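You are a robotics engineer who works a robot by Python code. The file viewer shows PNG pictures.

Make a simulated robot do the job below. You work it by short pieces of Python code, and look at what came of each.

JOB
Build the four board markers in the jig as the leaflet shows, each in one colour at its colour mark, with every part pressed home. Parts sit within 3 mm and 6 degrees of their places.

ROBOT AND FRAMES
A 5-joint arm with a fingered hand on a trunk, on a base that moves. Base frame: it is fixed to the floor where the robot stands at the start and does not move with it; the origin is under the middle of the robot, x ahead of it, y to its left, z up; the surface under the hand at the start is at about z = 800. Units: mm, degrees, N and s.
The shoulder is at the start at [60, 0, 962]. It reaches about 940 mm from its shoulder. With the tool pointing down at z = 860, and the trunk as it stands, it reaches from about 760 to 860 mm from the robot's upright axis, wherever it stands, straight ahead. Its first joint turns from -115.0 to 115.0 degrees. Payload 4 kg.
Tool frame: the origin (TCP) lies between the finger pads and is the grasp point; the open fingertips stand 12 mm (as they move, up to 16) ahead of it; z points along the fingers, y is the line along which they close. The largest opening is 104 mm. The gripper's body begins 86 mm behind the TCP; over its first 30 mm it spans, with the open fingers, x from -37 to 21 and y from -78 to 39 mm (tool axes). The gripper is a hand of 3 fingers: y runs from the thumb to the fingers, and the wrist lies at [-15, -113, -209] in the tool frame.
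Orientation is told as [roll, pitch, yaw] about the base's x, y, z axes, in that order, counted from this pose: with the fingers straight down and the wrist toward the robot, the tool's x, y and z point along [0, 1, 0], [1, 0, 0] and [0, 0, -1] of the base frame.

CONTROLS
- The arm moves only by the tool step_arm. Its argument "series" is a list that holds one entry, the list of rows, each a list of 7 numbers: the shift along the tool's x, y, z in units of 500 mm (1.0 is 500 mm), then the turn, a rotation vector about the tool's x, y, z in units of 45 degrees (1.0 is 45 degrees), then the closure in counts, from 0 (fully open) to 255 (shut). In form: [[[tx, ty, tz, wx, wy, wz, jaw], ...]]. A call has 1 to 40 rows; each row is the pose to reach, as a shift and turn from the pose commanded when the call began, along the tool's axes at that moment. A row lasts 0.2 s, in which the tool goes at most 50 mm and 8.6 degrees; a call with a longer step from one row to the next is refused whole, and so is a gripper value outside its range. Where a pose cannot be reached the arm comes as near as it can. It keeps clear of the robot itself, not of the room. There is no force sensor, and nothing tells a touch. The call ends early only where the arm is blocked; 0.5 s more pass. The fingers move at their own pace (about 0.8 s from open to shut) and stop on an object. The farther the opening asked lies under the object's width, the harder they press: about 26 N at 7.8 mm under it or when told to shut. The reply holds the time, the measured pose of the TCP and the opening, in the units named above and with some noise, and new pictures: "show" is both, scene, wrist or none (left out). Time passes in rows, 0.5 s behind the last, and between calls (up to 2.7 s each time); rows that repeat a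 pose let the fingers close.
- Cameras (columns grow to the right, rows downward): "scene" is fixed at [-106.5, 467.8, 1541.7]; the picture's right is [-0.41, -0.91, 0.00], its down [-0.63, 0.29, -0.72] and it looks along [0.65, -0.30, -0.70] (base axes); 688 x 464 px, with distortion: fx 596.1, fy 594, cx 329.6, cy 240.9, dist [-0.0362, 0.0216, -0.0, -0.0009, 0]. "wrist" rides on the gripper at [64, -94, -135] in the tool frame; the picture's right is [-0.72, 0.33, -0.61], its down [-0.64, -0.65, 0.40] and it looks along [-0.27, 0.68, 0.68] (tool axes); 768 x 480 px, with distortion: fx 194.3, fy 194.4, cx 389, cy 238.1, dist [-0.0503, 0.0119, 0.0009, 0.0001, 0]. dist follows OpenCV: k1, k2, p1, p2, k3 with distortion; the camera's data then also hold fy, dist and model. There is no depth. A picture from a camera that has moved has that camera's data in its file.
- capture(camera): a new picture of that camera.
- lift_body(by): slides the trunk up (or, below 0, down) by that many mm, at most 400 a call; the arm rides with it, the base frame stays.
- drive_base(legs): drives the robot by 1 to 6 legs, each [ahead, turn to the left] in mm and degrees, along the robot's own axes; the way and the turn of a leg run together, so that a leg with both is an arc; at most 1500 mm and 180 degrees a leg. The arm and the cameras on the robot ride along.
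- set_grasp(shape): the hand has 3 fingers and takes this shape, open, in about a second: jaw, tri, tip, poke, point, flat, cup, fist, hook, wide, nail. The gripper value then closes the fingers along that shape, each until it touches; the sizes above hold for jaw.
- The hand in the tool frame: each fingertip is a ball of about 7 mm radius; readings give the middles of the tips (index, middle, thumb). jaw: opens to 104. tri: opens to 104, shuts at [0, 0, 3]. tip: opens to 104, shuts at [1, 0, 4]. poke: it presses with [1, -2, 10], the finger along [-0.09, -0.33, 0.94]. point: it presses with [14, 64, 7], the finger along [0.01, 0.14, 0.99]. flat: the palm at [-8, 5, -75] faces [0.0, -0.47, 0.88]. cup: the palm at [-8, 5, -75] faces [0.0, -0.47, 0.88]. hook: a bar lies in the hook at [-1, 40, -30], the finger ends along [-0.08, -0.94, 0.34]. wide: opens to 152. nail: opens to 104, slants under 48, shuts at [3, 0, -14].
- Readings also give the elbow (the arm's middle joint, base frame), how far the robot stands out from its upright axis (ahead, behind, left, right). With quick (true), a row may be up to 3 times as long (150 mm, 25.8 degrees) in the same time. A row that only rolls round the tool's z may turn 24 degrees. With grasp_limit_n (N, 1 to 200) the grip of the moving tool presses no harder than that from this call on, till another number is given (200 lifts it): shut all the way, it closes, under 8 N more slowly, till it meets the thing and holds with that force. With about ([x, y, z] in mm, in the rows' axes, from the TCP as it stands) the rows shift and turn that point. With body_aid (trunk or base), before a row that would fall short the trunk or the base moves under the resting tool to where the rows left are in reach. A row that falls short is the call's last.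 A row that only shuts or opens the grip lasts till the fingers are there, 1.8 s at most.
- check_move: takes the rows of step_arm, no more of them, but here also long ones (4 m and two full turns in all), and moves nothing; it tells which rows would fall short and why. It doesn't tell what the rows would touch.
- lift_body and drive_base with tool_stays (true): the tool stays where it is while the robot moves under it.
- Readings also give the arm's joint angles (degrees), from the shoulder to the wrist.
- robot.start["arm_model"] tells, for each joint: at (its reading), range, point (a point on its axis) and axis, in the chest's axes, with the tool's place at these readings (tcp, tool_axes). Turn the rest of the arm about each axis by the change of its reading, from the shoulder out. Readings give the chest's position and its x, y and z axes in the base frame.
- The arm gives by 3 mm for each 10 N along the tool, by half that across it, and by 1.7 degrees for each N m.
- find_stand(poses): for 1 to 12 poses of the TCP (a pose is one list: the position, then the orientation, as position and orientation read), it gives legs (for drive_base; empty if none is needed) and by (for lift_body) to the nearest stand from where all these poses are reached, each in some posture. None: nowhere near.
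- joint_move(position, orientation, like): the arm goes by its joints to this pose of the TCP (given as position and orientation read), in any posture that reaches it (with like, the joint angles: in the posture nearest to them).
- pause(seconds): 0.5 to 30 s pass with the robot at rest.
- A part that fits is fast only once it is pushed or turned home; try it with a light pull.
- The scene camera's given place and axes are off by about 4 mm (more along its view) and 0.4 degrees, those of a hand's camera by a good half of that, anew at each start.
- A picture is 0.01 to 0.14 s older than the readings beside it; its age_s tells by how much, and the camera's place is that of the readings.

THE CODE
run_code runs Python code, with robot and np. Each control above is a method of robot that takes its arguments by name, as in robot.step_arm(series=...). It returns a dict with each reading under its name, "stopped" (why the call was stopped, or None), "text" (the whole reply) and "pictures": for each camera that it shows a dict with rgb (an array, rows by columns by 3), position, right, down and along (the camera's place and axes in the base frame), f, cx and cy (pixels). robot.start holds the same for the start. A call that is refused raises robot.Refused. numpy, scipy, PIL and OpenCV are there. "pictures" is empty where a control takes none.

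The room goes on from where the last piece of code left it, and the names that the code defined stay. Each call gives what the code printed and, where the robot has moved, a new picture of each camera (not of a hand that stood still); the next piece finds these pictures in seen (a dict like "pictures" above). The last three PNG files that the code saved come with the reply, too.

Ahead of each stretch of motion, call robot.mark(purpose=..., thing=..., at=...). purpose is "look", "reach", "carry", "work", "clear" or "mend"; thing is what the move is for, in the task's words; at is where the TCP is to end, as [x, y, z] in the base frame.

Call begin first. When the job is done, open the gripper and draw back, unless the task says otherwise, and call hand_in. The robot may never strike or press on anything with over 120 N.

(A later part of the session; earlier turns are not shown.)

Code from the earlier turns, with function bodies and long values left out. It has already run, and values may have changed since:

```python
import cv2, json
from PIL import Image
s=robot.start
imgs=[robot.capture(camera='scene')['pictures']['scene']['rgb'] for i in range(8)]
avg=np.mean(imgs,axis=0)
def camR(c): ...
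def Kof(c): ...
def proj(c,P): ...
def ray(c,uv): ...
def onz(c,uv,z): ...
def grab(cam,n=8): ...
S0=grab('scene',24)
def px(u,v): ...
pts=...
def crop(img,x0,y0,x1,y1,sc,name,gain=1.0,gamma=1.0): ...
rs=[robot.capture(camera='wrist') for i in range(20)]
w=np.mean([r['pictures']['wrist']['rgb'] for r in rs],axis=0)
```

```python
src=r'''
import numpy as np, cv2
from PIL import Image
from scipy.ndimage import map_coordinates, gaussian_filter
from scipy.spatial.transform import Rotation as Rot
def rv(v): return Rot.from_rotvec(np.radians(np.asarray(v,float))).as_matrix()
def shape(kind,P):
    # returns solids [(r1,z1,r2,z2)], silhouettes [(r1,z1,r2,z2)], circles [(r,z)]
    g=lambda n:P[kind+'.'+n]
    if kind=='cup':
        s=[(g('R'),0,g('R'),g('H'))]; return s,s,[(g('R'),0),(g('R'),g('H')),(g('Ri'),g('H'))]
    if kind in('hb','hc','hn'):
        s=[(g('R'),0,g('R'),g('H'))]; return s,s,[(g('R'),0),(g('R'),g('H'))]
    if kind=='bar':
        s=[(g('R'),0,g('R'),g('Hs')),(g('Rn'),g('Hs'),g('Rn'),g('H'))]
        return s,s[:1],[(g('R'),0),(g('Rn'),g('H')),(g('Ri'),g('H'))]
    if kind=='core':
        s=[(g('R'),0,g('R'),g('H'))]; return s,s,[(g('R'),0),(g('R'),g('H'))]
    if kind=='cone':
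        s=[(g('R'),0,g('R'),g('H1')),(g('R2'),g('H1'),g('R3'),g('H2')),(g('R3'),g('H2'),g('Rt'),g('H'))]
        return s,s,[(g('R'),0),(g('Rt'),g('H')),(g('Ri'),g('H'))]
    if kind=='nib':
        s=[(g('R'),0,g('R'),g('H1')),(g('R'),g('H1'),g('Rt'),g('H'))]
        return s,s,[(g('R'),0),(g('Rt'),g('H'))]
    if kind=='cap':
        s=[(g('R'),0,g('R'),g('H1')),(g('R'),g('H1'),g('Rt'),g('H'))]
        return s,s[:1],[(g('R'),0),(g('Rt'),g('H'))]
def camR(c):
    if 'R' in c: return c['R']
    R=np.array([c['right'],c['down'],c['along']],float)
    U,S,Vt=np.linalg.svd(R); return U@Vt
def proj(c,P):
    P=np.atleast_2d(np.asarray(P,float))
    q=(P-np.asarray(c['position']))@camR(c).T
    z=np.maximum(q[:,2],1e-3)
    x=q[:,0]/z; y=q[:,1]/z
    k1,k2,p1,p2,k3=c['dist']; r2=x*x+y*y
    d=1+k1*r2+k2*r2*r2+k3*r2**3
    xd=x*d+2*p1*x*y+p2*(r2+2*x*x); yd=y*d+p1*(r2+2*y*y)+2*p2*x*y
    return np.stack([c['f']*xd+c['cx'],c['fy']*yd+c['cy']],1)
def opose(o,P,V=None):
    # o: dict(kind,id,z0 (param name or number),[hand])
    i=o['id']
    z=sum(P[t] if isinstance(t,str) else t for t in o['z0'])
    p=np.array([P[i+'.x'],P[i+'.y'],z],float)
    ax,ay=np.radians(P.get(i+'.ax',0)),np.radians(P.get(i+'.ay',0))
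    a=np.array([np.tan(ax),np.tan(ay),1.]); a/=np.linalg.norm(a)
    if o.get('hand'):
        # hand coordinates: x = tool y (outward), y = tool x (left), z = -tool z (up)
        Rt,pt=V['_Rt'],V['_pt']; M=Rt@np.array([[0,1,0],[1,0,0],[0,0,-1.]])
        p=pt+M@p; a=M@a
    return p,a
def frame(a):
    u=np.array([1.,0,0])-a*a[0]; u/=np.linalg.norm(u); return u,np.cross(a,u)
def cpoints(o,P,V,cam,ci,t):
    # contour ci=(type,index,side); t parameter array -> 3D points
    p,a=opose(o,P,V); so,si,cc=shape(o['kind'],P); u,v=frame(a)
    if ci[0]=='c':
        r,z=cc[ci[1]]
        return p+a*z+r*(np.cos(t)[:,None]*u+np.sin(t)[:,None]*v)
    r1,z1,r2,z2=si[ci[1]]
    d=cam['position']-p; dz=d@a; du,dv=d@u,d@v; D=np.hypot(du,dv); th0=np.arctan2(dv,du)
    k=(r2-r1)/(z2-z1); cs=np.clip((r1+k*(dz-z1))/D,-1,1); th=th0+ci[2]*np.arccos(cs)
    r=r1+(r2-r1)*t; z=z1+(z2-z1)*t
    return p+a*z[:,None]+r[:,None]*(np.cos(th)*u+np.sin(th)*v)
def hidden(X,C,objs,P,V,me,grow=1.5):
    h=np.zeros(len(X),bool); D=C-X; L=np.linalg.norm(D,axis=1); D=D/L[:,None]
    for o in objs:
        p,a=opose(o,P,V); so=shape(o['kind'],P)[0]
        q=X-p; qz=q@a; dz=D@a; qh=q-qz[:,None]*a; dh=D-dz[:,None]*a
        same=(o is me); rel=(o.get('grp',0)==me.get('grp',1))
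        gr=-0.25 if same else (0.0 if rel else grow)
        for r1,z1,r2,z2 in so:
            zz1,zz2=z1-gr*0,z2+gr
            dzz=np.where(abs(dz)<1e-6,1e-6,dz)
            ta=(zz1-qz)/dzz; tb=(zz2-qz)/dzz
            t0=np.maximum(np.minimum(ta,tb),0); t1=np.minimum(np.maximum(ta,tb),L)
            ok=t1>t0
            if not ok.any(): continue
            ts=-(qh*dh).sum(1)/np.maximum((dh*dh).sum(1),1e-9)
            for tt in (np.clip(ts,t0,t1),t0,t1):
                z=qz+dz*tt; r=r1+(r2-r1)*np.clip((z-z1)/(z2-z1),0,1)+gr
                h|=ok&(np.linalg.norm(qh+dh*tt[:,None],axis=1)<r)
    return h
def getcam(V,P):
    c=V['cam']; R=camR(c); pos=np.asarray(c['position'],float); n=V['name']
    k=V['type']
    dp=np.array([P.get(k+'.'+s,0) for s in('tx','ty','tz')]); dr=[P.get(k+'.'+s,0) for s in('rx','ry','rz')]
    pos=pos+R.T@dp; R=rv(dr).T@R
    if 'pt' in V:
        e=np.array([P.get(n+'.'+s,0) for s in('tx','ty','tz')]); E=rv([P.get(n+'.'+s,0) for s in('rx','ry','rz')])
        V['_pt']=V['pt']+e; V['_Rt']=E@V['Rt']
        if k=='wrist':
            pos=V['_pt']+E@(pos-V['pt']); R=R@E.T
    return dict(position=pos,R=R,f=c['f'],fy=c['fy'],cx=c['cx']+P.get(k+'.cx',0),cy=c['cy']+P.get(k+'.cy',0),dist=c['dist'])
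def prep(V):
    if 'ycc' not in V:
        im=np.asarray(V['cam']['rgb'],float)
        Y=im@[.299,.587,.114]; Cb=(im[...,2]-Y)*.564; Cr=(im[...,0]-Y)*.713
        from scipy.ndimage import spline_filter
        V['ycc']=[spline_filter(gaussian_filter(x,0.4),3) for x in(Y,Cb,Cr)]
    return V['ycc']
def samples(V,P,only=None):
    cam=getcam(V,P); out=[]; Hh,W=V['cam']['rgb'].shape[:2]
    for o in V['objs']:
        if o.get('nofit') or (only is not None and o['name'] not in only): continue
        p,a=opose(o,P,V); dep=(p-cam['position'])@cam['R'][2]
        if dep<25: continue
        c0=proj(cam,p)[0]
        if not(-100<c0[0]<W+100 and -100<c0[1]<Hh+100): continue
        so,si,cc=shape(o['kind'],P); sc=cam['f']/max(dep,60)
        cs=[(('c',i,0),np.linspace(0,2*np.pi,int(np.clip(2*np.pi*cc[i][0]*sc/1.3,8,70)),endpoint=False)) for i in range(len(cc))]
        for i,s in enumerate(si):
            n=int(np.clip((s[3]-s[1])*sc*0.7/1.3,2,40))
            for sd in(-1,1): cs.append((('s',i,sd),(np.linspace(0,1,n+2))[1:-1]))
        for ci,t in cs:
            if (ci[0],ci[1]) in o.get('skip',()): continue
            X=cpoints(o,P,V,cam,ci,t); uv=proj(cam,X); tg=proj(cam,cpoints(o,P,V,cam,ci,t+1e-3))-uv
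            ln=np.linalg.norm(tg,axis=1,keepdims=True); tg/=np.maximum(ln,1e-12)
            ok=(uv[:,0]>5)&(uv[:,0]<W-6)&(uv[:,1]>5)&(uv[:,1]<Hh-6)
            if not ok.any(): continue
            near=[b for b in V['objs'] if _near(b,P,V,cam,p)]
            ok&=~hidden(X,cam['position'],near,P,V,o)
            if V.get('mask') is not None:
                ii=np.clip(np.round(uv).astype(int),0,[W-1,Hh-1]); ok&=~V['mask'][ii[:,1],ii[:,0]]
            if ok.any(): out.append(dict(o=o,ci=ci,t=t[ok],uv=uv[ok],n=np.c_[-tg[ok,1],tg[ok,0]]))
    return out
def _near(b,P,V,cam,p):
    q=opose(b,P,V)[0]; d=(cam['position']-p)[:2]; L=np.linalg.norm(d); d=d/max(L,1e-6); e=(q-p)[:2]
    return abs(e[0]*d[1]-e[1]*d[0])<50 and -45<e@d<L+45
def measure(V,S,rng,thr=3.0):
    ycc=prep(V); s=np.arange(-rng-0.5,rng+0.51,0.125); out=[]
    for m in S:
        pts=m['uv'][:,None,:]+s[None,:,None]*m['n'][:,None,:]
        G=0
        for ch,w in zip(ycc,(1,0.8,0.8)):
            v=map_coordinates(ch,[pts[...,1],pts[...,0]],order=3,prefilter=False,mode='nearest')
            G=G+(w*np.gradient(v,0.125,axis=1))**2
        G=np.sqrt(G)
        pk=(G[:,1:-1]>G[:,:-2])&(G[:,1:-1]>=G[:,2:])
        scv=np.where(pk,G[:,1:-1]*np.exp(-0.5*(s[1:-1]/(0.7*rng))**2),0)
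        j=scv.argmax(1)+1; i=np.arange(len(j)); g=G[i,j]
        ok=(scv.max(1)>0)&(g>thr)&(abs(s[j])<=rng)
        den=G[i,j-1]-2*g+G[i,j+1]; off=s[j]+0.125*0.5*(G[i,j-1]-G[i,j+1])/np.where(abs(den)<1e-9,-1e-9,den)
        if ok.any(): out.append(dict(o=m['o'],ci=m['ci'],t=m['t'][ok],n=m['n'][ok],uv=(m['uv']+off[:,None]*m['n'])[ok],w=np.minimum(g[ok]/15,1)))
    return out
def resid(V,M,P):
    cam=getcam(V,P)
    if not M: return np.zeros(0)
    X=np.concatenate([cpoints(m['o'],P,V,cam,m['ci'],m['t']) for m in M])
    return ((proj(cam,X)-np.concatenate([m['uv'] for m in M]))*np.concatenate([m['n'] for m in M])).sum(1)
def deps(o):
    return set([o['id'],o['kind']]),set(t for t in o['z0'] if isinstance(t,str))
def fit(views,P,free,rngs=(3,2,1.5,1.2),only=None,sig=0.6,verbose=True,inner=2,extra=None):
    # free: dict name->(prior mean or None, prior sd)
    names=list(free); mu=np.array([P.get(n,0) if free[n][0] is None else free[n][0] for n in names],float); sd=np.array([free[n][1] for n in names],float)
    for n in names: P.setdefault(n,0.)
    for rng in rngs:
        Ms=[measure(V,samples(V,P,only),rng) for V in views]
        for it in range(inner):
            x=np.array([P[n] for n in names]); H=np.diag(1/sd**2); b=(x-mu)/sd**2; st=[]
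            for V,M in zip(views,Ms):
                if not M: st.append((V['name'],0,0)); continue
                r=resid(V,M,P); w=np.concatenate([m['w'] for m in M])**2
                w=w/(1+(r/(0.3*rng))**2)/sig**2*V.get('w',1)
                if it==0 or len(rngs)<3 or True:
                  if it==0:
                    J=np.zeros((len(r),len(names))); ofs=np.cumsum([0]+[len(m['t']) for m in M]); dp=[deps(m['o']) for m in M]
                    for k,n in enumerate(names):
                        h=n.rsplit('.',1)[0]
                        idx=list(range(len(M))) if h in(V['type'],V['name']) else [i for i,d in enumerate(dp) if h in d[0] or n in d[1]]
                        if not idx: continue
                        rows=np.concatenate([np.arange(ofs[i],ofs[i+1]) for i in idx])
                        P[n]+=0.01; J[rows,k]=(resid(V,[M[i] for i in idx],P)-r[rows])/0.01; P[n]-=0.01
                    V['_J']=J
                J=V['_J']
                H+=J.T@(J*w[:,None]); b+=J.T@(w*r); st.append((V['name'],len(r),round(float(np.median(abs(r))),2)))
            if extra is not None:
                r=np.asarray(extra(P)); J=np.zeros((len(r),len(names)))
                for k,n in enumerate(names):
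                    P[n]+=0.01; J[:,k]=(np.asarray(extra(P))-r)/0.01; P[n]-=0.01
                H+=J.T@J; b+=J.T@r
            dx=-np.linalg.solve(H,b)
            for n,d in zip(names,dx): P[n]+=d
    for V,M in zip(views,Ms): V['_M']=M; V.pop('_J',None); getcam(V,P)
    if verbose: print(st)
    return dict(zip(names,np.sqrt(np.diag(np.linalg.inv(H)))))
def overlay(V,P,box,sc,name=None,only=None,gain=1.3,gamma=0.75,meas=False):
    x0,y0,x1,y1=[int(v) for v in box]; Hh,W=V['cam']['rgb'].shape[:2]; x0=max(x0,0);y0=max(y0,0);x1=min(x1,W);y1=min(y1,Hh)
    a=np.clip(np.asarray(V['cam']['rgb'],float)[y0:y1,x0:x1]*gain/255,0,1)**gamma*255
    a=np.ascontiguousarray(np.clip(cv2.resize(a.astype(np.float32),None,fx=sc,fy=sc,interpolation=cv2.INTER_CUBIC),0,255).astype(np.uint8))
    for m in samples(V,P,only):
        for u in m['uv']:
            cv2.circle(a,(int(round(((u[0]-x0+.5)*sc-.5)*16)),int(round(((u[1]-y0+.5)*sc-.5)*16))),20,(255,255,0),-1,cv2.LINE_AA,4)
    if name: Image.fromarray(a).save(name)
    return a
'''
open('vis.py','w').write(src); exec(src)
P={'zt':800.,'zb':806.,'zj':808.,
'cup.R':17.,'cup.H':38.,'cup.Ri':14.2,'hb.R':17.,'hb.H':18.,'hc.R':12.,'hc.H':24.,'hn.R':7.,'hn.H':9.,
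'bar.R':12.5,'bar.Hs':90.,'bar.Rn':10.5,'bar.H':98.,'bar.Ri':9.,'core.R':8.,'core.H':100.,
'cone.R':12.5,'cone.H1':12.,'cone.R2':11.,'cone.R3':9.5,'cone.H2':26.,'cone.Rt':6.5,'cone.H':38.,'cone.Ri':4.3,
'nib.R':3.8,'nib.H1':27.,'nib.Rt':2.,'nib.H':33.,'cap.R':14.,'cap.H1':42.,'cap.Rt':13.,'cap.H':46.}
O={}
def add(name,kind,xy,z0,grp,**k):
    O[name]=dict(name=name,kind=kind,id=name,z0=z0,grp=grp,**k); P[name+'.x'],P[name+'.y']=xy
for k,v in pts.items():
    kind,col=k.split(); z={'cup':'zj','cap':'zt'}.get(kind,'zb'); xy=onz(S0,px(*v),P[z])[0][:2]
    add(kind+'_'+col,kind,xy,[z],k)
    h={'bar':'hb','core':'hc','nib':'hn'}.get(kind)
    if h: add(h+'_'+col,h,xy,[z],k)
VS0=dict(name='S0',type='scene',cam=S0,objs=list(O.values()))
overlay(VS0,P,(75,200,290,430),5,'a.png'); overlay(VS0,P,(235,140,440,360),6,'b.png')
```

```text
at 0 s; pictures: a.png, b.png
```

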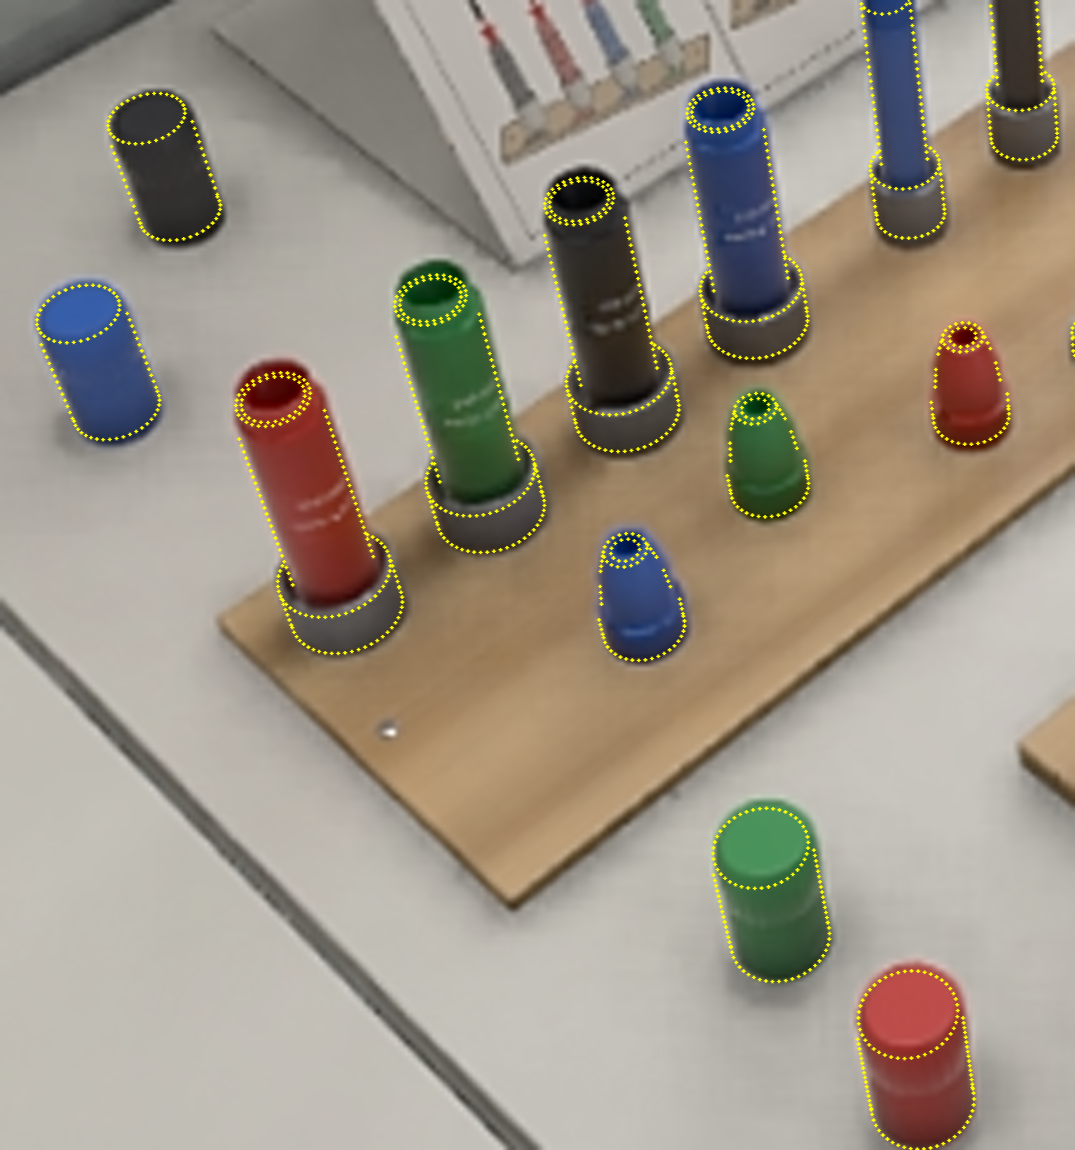

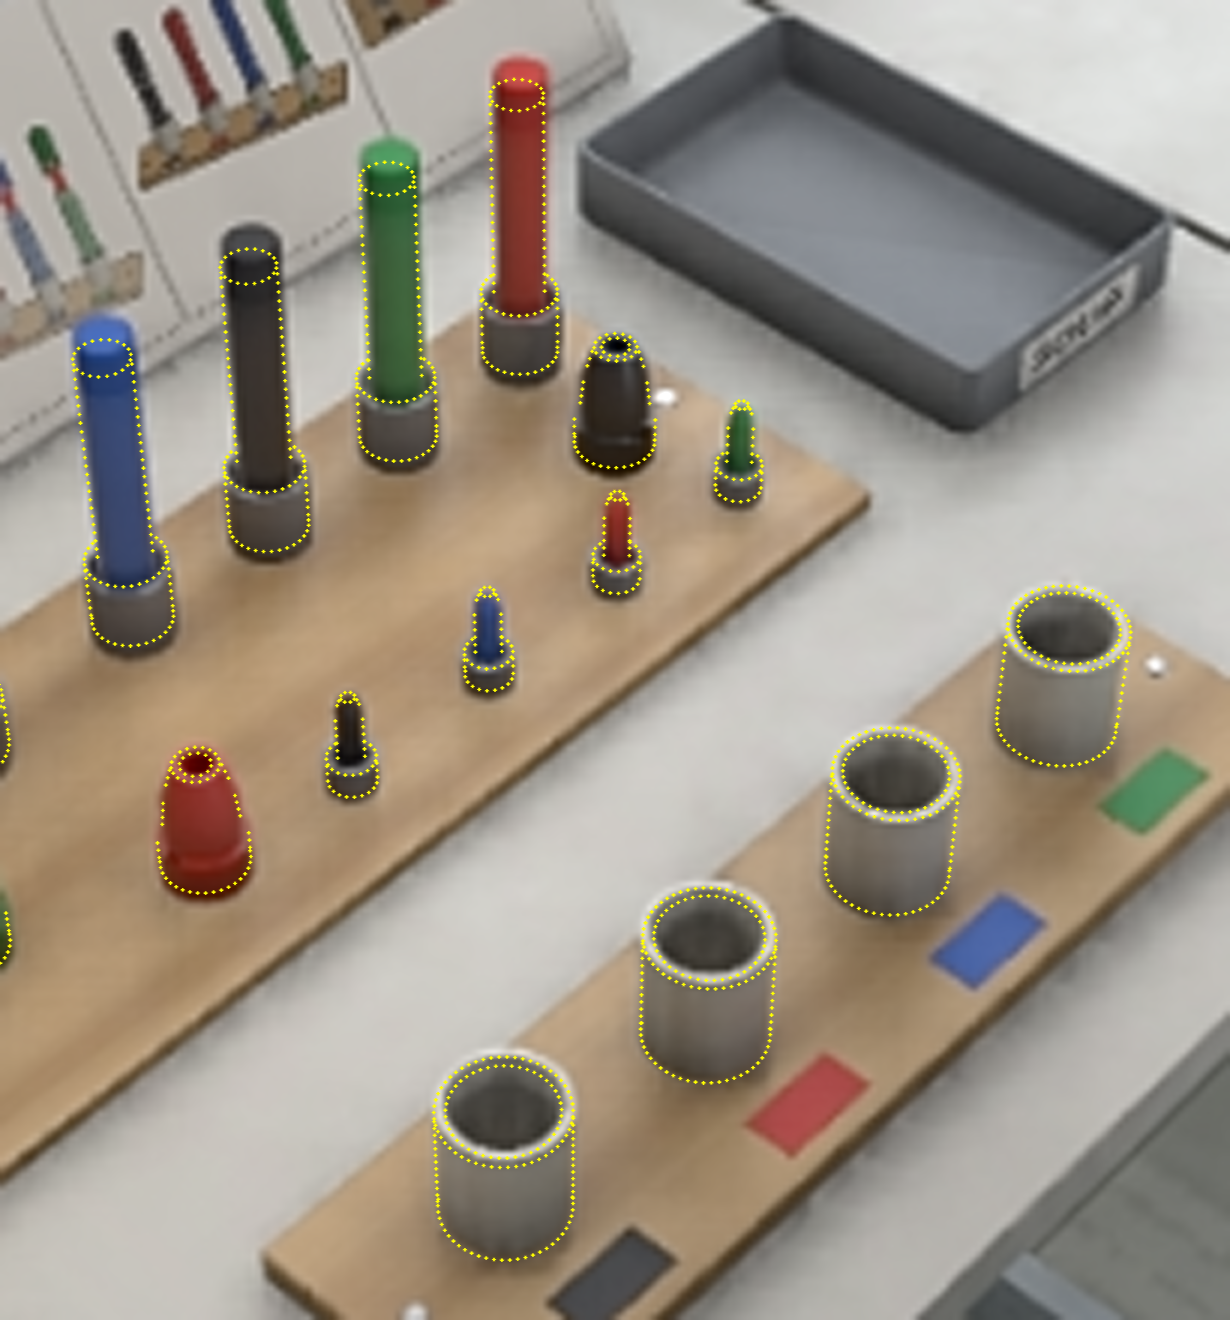

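```python
P['core.H']=108;P['core.R']=8.4;P['bar.H']=102;P['bar.Hs']=94;P['bar.R']=13;P['cap.H']=48;P['cap.H1']=45;P['cup.H']=40;P['cone.H']=39.5;P['cone.R']=13
DIMS=[k for k in P if '.' in k and k.split('.')[0] in('cup','hb','hc','hn','bar','core','cone','nib','cap')]
free={k:(None,2.) for k in DIMS}
for n in O: free[n+'.x']=(None,10); free[n+'.y']=(None,10)
sd=fit([VS0],P,free,rngs=(2.5,2,1.5,1.2,1.2))
print({k:round(P[k],1) for k in DIMS})
for n in O: print(n,round(P[n+'.x'],1),round(P[n+'.y'],1),end=' | ')
overlay(VS0,P,(75,200,290,430),5,'a.png'); overlay(VS0,P,(235,140,440,360),6,'b.png')

# kinematics
AX=np.array([60.,0.])   # first joint axis
M0=np.array([[0,1,0],[1,0,0],[0,0,-1.]])
def Rrpy(o): return Rot.from_euler('xyz',o,degrees=True).as_matrix()@M0
def yaw_at(p):
    d=np.asarray(p[:2])-AX; return np.degrees(np.arctan2(d[1],d[0])-np.arcsin(15/np.linalg.norm(d)))
def Rdown(p): return Rrpy([0,0,yaw_at(p)])
print(); print(Rrpy([0.5,0,-34]).T.round(4), yaw_at([589.6,-329.6]))
CMD=dict(p=np.array(robot.start['position'],float),R=Rrpy(robot.start['orientation']),jaw=0)
def row(p,R,jaw):
    return [float(v) for v in np.r_[CMD['R'].T@(np.asarray(p)-CMD['p'])/500,np.degrees(Rot.from_matrix(CMD['R'].T@R).as_rotvec())/45]]+[float(jaw)]
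for p in [(603,339,1000),(603,339,890),(537,493,890),(392,259,1020),(421,189,1020),(421,189,890),(588,137,828),(308,385,830),(661,546,835),(748,510,835)]:
    r=robot.check_move(series=[[row(p,Rdown(p),0)]]); print(p,r['text'][:300])
```

```text
[('S0', 2639, 0.17)]
{'cup.R': np.float64(16.4), 'cup.H': np.float64(40.9), 'cup.Ri': np.float64(14.6), 'hb.R': np.float64(16.7), 'hb.H': np.float64(24.4), 'hc.R': np.float64(12.2), 'hc.H': np.float64(28.5), 'hn.R': np.float64(5.9), 'hn.H': np.float64(14.1), 'bar.R': np.float64(12.8), 'bar.Hs': np.float64(94.0), 'bar.Rn': np.float64(9.9), 'bar.H': np.float64(102.2), 'bar.Ri': np.float64(9.9), 'core.R': np.float64(8.3), 'core.H': np.float64(108.1), 'cone.R': np.float64(12.9), 'cone.H1': np.float64(12.1), 'cone.R2': np.float64(11.8), 'cone.R3': np.float64(10.6), 'cone.H2': np.float64(30.1), 'cone.Rt': np.float64(4.9), 'cone.H': np.float64(42.4), 'cone.Ri': np.float64(4.8), 'nib.R': np.float64(3.9), 'nib.H1': np.float64(28.0), 'nib.Rt': np.float64(0.2), 'nib.H': np.float64(32.2), 'cap.R': np.float64(13.9), 'cap.H1': np.float64(45.0), 'cap.Rt': np.float64(12.6), 'cap.H': np.float64(51.5)}
cup_k 391.3 259.3 | cup_r 420.6 189.8 | cup_b 450.4 120.3 | cup_g 479.7 51.0 | bar_r 540.1 491.6 | hb_r 536.0 492.4 | bar_g 561.7 440.3 | hb_g 557.4 441.5 | bar_k 583.2 389.1 | hb_k 578.7 390.5 | bar_b 604.6 337.8 | hb_b 600.3 339.3 | core_b 633.2 272.4 | hc_b 627.7 274.3 | core_k 655.0 221.1 | hc_k 649.1 223.3 | core_g 676.3 169.9 | hc_g 670.3 172.8 | core_r 697.7 119.0 | hc_r 692.1 122.0 | cone_b 492.1 409.3 | cone_g 530.3 357.0 | cone_r 531.2 287.6 | cone_k 642.4 112.5 | nib_k 547.4 238.1 | hn_k 542.6 239.9 | nib_b 568.9 186.8 | hn_b 564.3 189.2 | nib_r 590.1 136.0 | hn_r 585.4 138.0 | nib_g 611.7 85.3 | hn_g 606.7 87.6 | cap_k 743.4 508.3 | cap_b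 657.4 544.7 | cap_g 372.7 404.0 | cap_r 307.2 384.7 | 
[[ 0.5592  0.829   0.0087]
 [ 0.829  -0.5592  0.    ]
 [ 0.0049  0.0072 -1.    ]] -33.274239327293
(603, 339, 1000) every row is in reach
fingertips at the last pose, as now bent (base frame): [[650.0, 374.0, 998.0], [659.0, 359.0, 997.0], [552.0, 309.0, 999.0]]
(603, 339, 890) every row is in reach
fingertips at the last pose, as now bent (base frame): [[650.0, 373.0, 888.0], [659.0, 359.0, 887.0], [552.0, 309.0, 889.0]]
(537, 493, 890) would fall short: row 1 (row 1: the arm can't take that pose from this posture; short by 321.0 mm and 30.0 degrees; another posture of the arm reaches the last pose; with body_aid the robot looks for a place from which the rows are in reach)
fingertips at the last pose, as now bent (base frame): [[5
(392, 259, 1020) would fall short: row 1 (row 1: the arm can't take that pose from this posture; short by 548.0 mm and 63.0 degrees; another posture of the arm reaches the last pose; with body_aid the robot looks for a place from which the rows are in reach)
fingertips at the last pose, as now bent (base frame): [[4
(421, 189, 1020) would fall short: row 1 (row 1: the arm can't take that pose from this posture; short by 469.0 mm and 53.0 degrees; another posture of the arm reaches the last pose; with body_aid the robot looks for a place from which the rows are in reach)
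fingertips at the last pose, as now bent (base frame): [[4
(421, 189, 890) would fall short: row 1 (row 1: the arm can't take that pose from this posture; short by 477.0 mm and 53.0 degrees; another posture of the arm reaches the last pose; with body_aid the robot looks for a place from which the rows are in reach)
fingertips at the last pose, as now bent (base frame): [[4
(588, 137, 828) every row is in reach
fingertips at the last pose, as now bent (base frame): [[643.0, 156.0, 826.0], [648.0, 139.0, 825.0], [530.0, 124.0, 827.0]]
(308, 385, 830) would fall short: row 1 (row 1: the arm can't take that pose from this posture; short by 728.0 mm and 83.0 degrees; another posture of the arm reaches the last pose; with body_aid the robot looks for a place from which the rows are in reach)
fingertips at the last pose, as now bent (base frame): [[3
(661, 546, 835) would fall short: row 1 (row 1: the arm can't take that pose from this posture; short by 576.0 mm and 48.0 degrees; the last pose is in reach with the trunk moved by 50.0 mm; with body_aid the robot looks for a place from which the rows are in reach)
fingertips at the last pose, as now bent (base fr
(748, 510, 835) would fall short: row 1 (row 1: the arm can't take that pose from this posture; short by 609.0 mm and 48.0 degrees; no clear posture reaches the last pose from here; with body_aid the robot looks for a place from which the rows are in reach)
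fingertips at the last pose, as now bent (base frame): [[7
at 0 s; pictures: scene, wrist, a.png, b.png
```

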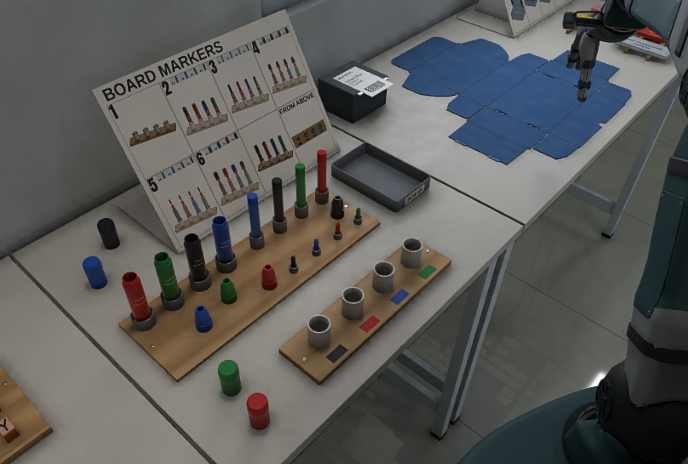

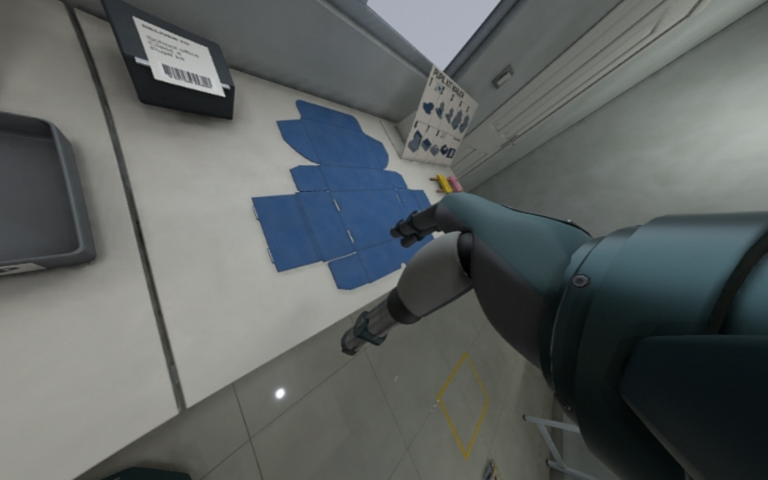

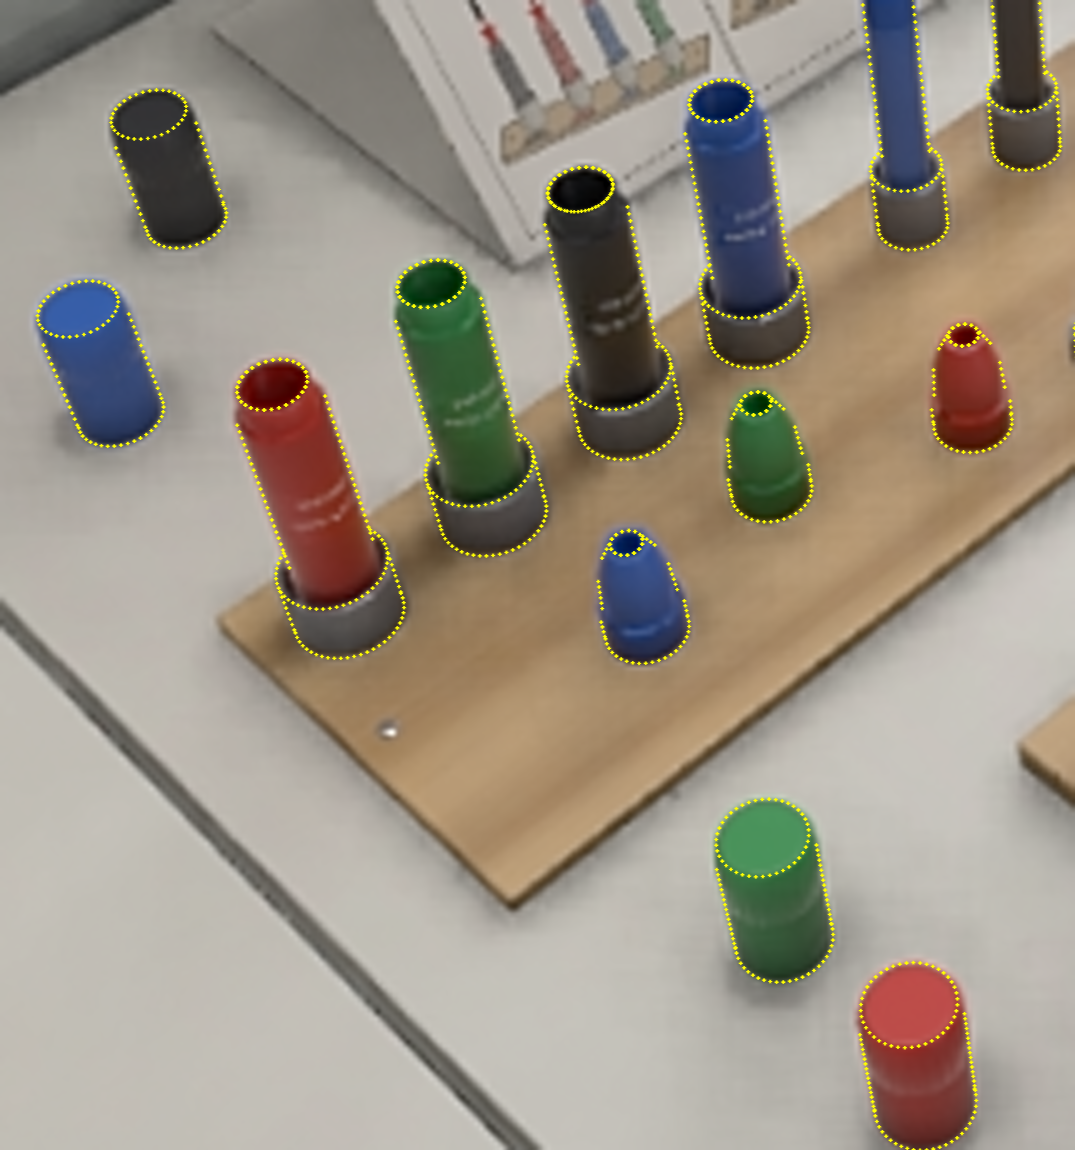

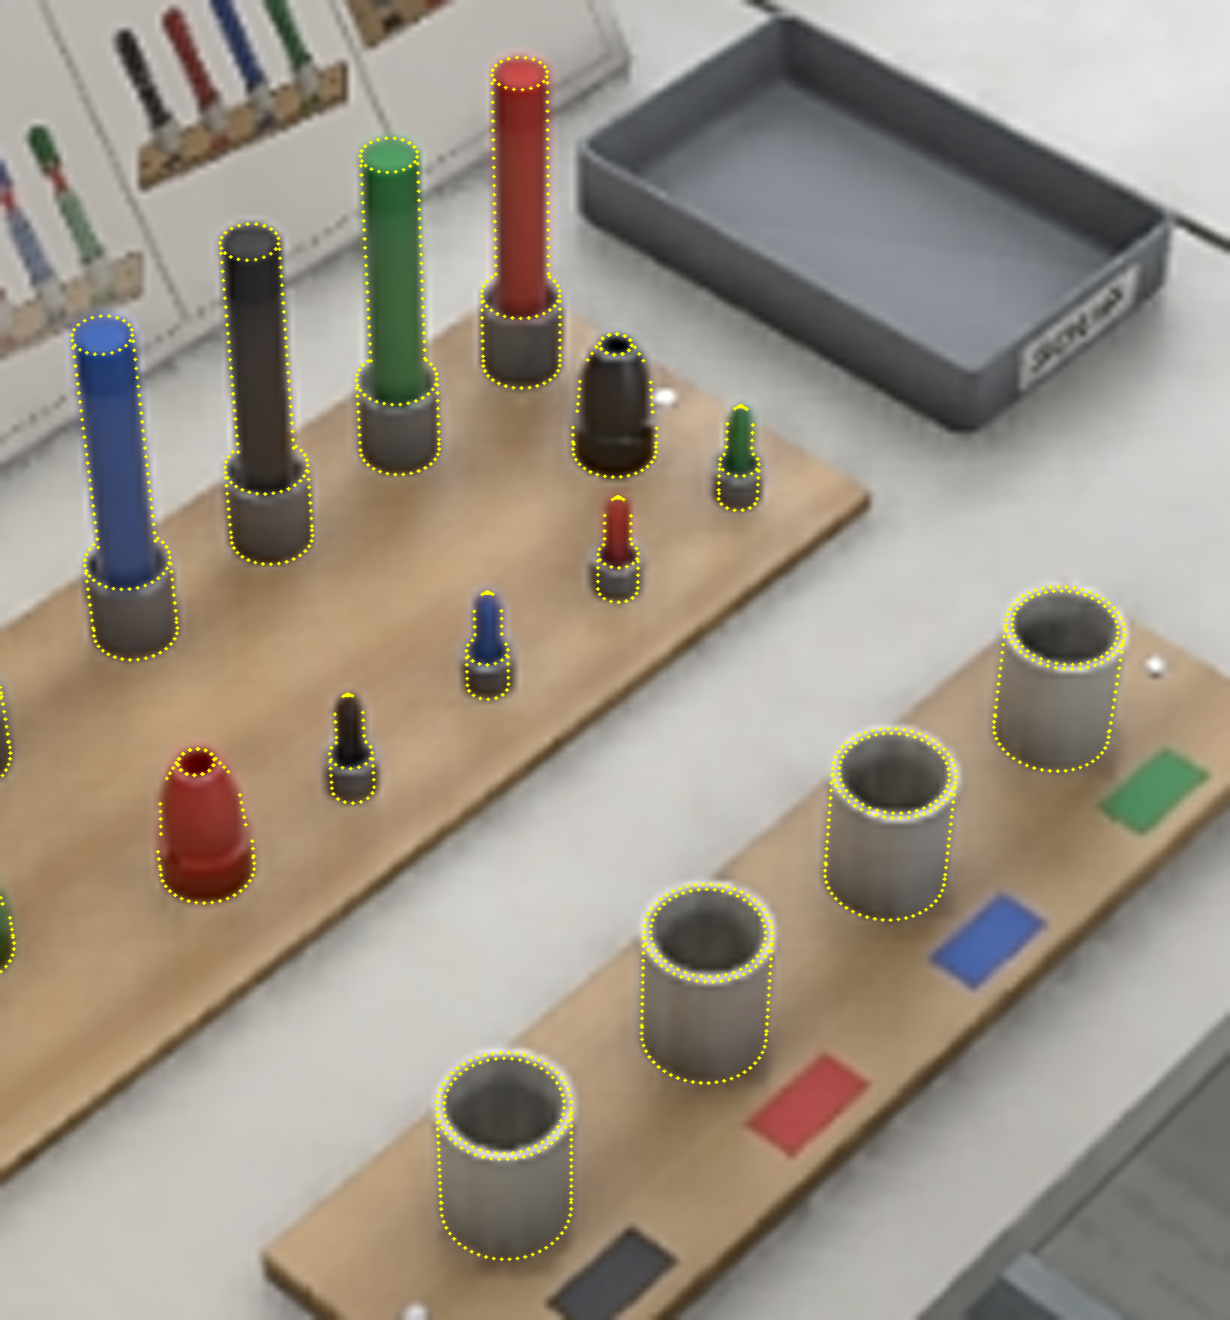

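```python
msrc=r'''
def smooth_path(p0,wps,rad):
    # polyline with rounded corners; each waypoint = (xyz, speed mm/row for the leg that ends there)
    Q=[np.asarray(p0,float)]+[np.asarray(w[0],float) for w in wps]; sp=[w[1] for w in wps]
    rads=[w[2] if len(w)>2 else rad for w in wps]
    pts=[Q[0]]; vs=[sp[0]]; cur=Q[0]
    for i in range(1,len(Q)):
        L=np.linalg.norm(Q[i]-Q[i-1])
        if i<len(Q)-1:
            L2=np.linalg.norm(Q[i+1]-Q[i]); r=rads[i-1]
            a=Q[i]-(Q[i]-Q[i-1])/max(L,1e-9)*min(r,np.linalg.norm(Q[i]-cur)*0.999); b=Q[i]+(Q[i+1]-Q[i])/max(L2,1e-9)*min(max(r,0),L2*0.5)
        else: a=Q[i]; b=None
        n=max(int(np.linalg.norm(a-cur)/0.5),1)
        for t in np.linspace(0,1,n+1)[1:]: pts.append(cur+(a-cur)*t); vs.append(sp[i-1])
        cur=a
        if b is not None and np.linalg.norm(b-a)>1e-6:
            for t in np.linspace(0,1,41)[1:]:
                pts.append((1-t)**2*a+2*t*(1-t)*Q[i]+t*t*b); vs.append(sp[i-1]*(1-t)+sp[i]*t)
            cur=b
    return np.array(pts),np.array(vs,float)
def timed(pts,vs,acc=16.):
    ds=np.linalg.norm(np.diff(pts,axis=0),axis=1); s=np.r_[0,np.cumsum(ds)]
    if s[-1]<1e-6: return pts[-1:],np.ones(1)
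    v=vs.copy(); v[0]=min(v[0],4); v[-1]=min(v[-1],3)
    for i in range(1,len(v)): v[i]=min(v[i],np.sqrt(v[i-1]**2+2*acc*ds[i-1]))
    for i in range(len(v)-2,-1,-1): v[i]=min(v[i],np.sqrt(v[i+1]**2+2*acc*ds[i]))
    t=np.r_[0,np.cumsum(ds/((v[1:]+v[:-1])/2))]; n=int(np.ceil(t[-1]-1e-6)); tt=np.linspace(0,t[-1],n+1)[1:]
    ss=np.interp(tt,t,s)
    return np.stack([np.interp(ss,s,pts[:,k]) for k in range(3)],1),ss/s[-1]
def plan(wps,jaw=None,rad=25,jspan=(0,1),Rf=None,hold=0):
    Rf=Rf or Rdown
    pts,fr=timed(*smooth_path(CMD['p'],wps,rad))
    j0=CMD['jaw']; j1=j0 if jaw is None else jaw
    E=Rot.from_matrix(Rf(CMD['p']).T@CMD['R']).as_rotvec()
    seq=[]
    for i,(p,f) in enumerate(zip(pts,fr)):
        g=np.clip((f-jspan[0])/max(jspan[1]-jspan[0],1e-6),0,1)
        seq.append((p,Rf(p)@Rot.from_rotvec(E*(1-f)).as_matrix(),round(j0+(j1-j0)*g)))
    return seq+[seq[-1]]*hold
LOG=[]
def execute(seq,show='none',**kw):
    rows=[row(*s) for s in seq]
    r=robot.step_arm(series=[rows],show=show,**kw)
    CMD['p'],CMD['R'],CMD['jaw']=np.array(seq[-1][0],float),seq[-1][1],seq[-1][2]
    note(r); return r
def note(r):
    global LAST
    LAST=r; LOG.append(dict(cp=CMD['p'].copy(),cR=CMD['R'].copy(),jaw=CMD['jaw'],r={k:v for k,v in r.items() if k!='pictures'}))
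    e=np.array(r['position'])-CMD['p']; er=np.degrees(Rot.from_matrix(Rrpy(r['orientation'])@CMD['R'].T).as_rotvec())
    print('t',r['time_s'],'pos',r['position'],'err',e.round(1),'rot',er.round(1),'w',r['width'],'tips',r['fingertips'],'chest',r['chest position'][2],'stop',r['stopped'])
def check(seq): return robot.check_move(series=[[row(*s) for s in seq]])['text']
def jawfor(w): return int(round(255*(1-w/104)))
'''
open('mot.py','w').write(msrc); exec(msrc)
seq=plan([((500,-20,990),45),((603,339,960),45),((603,339,890),45)],rad=80); print(len(seq),check(seq))
for tgt in [(421,189,1030),(421,189,880),(392,259,1030),(481,48,1030),(481,48,880),(308,385,830),(537,493,890),(661,546,835),(697,119,1050)]:
    seq=plan([((520,0,1020),49),((tgt[0],tgt[1],1020),49),(tgt,49)],rad=30); print(tgt,len(seq),check(seq).split('\n')[0][:400])
```

```text
19 every row is in reach
fingertips at the last pose, as now bent (base frame): [[650.0, 373.0, 888.0], [659.0, 359.0, 887.0], [552.0, 309.0, 889.0]]
(421, 189, 1030) 14 every row is in reach
(421, 189, 880) 17 every row is in reach
(392, 259, 1030) 16 every row is in reach
(481, 48, 1030) 11 every row is in reach
(481, 48, 880) 14 every row is in reach
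(308, 385, 830) 23 every row is in reach
(537, 493, 890) 22 every row is in reach
(661, 546, 835) 25 would fall short: row 19, 20, 21, 22, 23, 24, 25 (row 19: the arm is stretched; short by 14.0 mm and 1.0 degrees; the last pose is in reach with the trunk moved by 50.0 mm; with body_aid the robot looks for a place from which the rows are in reach)
(697, 119, 1050) 15 every row is in reach
at 0 s; pictures: scene, wrist
```

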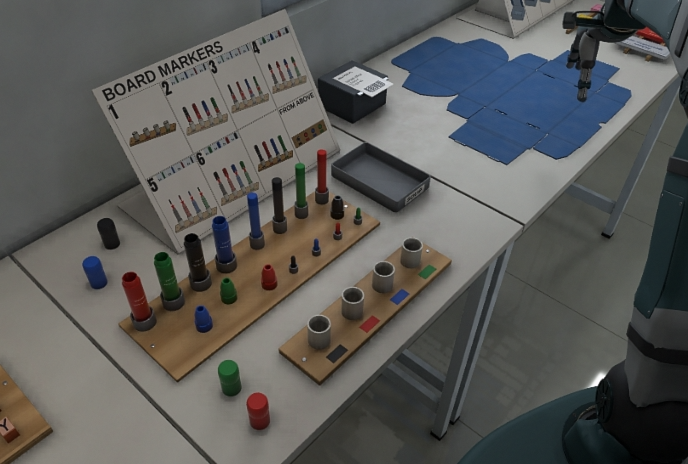

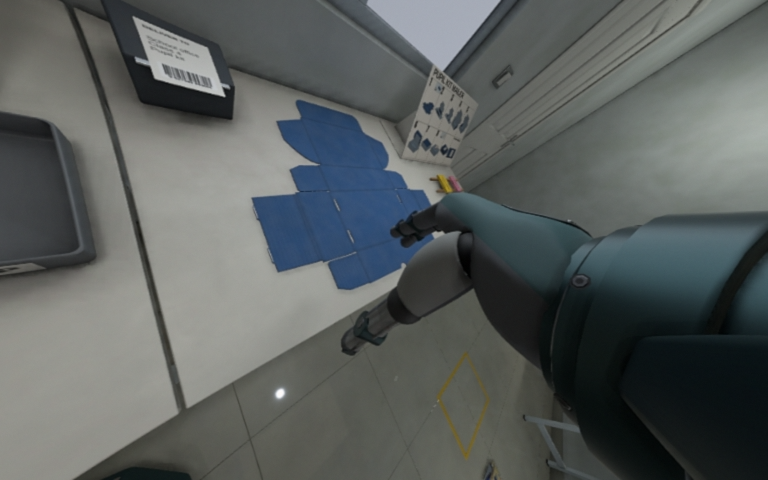

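```python
robot.mark(purpose='reach',thing='blue barrel',at=[603,338,885])
r=robot.set_grasp(shape='tri'); note(r)
r=execute(plan([((495,30,935),45)],jaw=jawfor(52)))
print(r['text'])
W1=grab('wrist',12); S1=grab('scene',12)
print({k:np.round(W1[k],4) for k in ['position','right','down','along']})
crop(W1['rgb'],0,0,480,480,2.6,'a.png',1.3,0.75)
```

```text
t 0.9 pos [589.7, -329.6, 1018.7] err [0.1 0.  0. ] rot [0. 0. 0.] w 102.2 tips [[7.4, 58.6, 2.6], [-8.7, 59.0, 4.2], [-0.2, -58.8, 2.2]] chest 962.3 stop None
t 3.6 pos [496.5, 30.7, 934.7] err [ 1.5  0.7 -0.3] rot [ 0.1 -0.1 -0.2] w 50.7 tips [[8.3, 32.6, 3.8], [-9.4, 32.7, 3.0], [0.7, -33.8, 3.5]] chest 962.3 stop None
time_s: 3.6
position: [496.5, 30.7, 934.7]
orientation: [0.1, -0.1, 1.8]
width: 50.7
shape: tri
fingertips: [[8.3, 32.6, 3.8], [-9.4, 32.7, 3.0], [0.7, -33.8, 3.5]]
joint angles: [-1.9, -5.6, 0.0, 128.3, 0.0, 20.2, 0.1]
elbow: [63.2, -1.7, 1303.4]
joints allow a turn about the tool's z of: [0.0, 0.0]
trunk travel left (down, up): [-475.0, 515.0]
robot x, y, heading: [0.2, -2.6, 0.1]
stands out: [563.0, 286.0, 326.0, 326.0]
chest position: [0.9, -0.4, 962.3]
chest axes: [[1.0, 0.0, -0.0001], [0.0, 1.0, -0.0001], [0.0001, 0.0001, 1.0]]
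{'position': array([ 398.8,   91.5, 1070.6]), 'right': array([ 0.3474, -0.7097,  0.613 ]), 'down': array([-0.6303, -0.6607, -0.4077]), 'along': array([ 0.6943, -0.2448, -0.6768])}
at 4 s; pictures: scene, wrist, a.png
```

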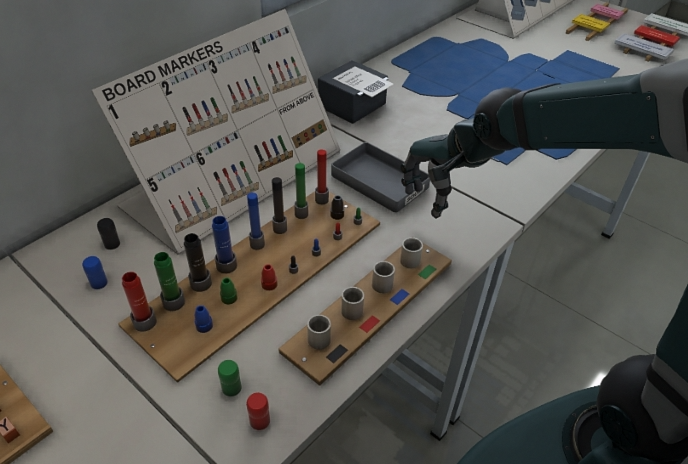

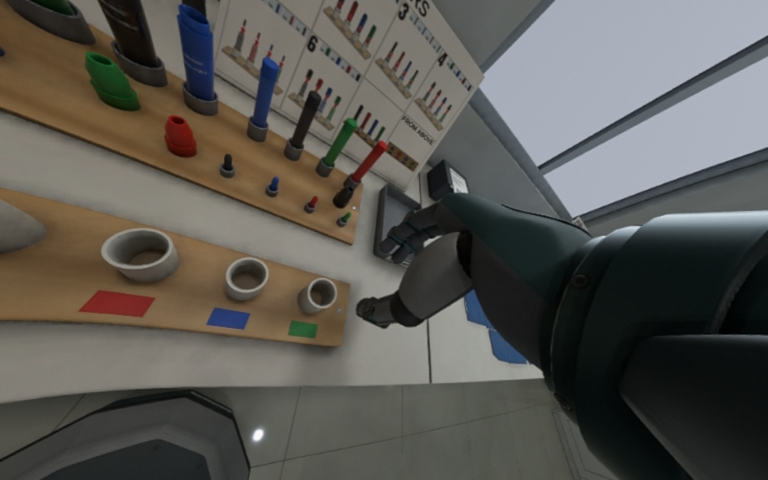

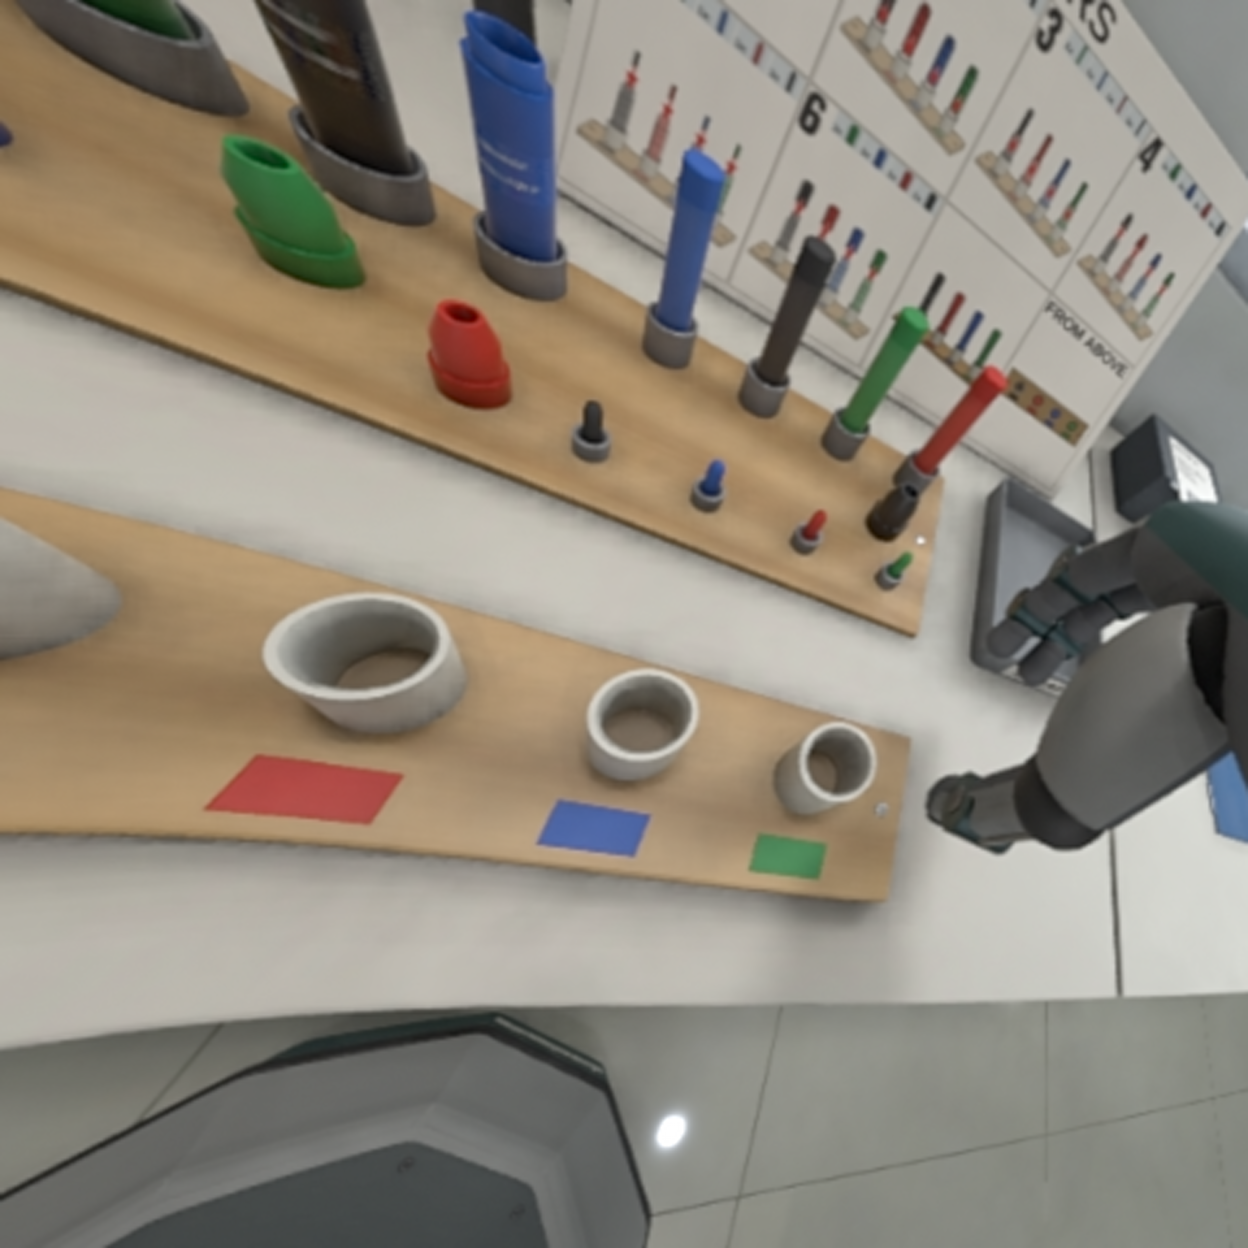

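```python
def toolpose(r): return np.array(r['position'],float),Rrpy(r['orientation'])
for c,r in [(robot.start['pictures']['wrist'],robot.start),(W1,LAST)]:
    pt,Rt=toolpose(r); print((Rt.T@(c['position']-pt)).round(2),(camR(c)@Rt).round(4).tolist())
def handmask(r,cam,grow=0):
    m=np.zeros((480,768),np.uint8)
    cv2.fillPoly(m,[np.array([(440,190),(470,186),(520,198),(600,215),(768,200),(768,480),(600,480),(535,385),(470,305),(415,332),(392,320),(392,285),(415,245),(410,210)])],1)
    pt,Rt=toolpose(r)
    for i,t in enumerate(r['fingertips']):
        t=np.array(t,float); u=proj(cam,pt+Rt@t)[0]
        base=[(432,215),(440,228),(402,308)][i]
        rad=int(round(8.0*194/((pt+Rt@t-cam['position'])@camR(cam)[2])+2+grow))
        cv2.circle(m,tuple(np.round(u).astype(int)),rad,1,-1)
        d=np.array(base)-u; d/=max(np.linalg.norm(d),1e-6)
        cv2.line(m,tuple(np.round(u+d*8).astype(int)),base,1,2*rad+6)
    return m>0
def wview(name,cam,r,objs):
    pt,Rt=toolpose(r)
    return dict(name=name,type='wrist',cam=cam,pt=pt,Rt=Rt,objs=list(objs),mask=handmask(r,cam),r=r)
# tie parts to their holders
for n,o in O.items():
    h={'bar':'hb','core':'hc','nib':'hn'}.get(o['kind'])
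    if h: o['id']=h+'_'+n.split('_')[1]
P['bar.H']+=4.5;P['bar.Hs']+=4.5;P['core.H']+=5.5;P['nib.H']+=5;P['nib.H1']+=5;P['nib.Rt']=1.5;P['cup.R']=17.3;P['cup.Ri']=14.3;P['hn.R']=6.8
VW1=wview('W1',W1,LAST,O.values())
a=overlay(VW1,P,(0,0,480,360),2.8)
mm=cv2.resize(VW1['mask'][:360,:480].astype(np.uint8),(a.shape[1],a.shape[0]),interpolation=cv2.INTER_NEAREST)
a[mm>0]=(a[mm>0]*0.7+np.array([70,0,70])).astype(np.uint8); Image.fromarray(a).save('a.png')
```

```text
[  64.03  -96.05 -137.35] [[-0.7203, 0.3257, -0.6124], [-0.6396, -0.6535, 0.4048], [-0.2683, 0.6833, 0.679]]
[  64.08  -95.5  -135.96] [[-0.7191, 0.326, -0.6137], [-0.6413, -0.6515, 0.4054], [-0.2676, 0.6851, 0.6775]]
at 4 s; pictures: a.png
```

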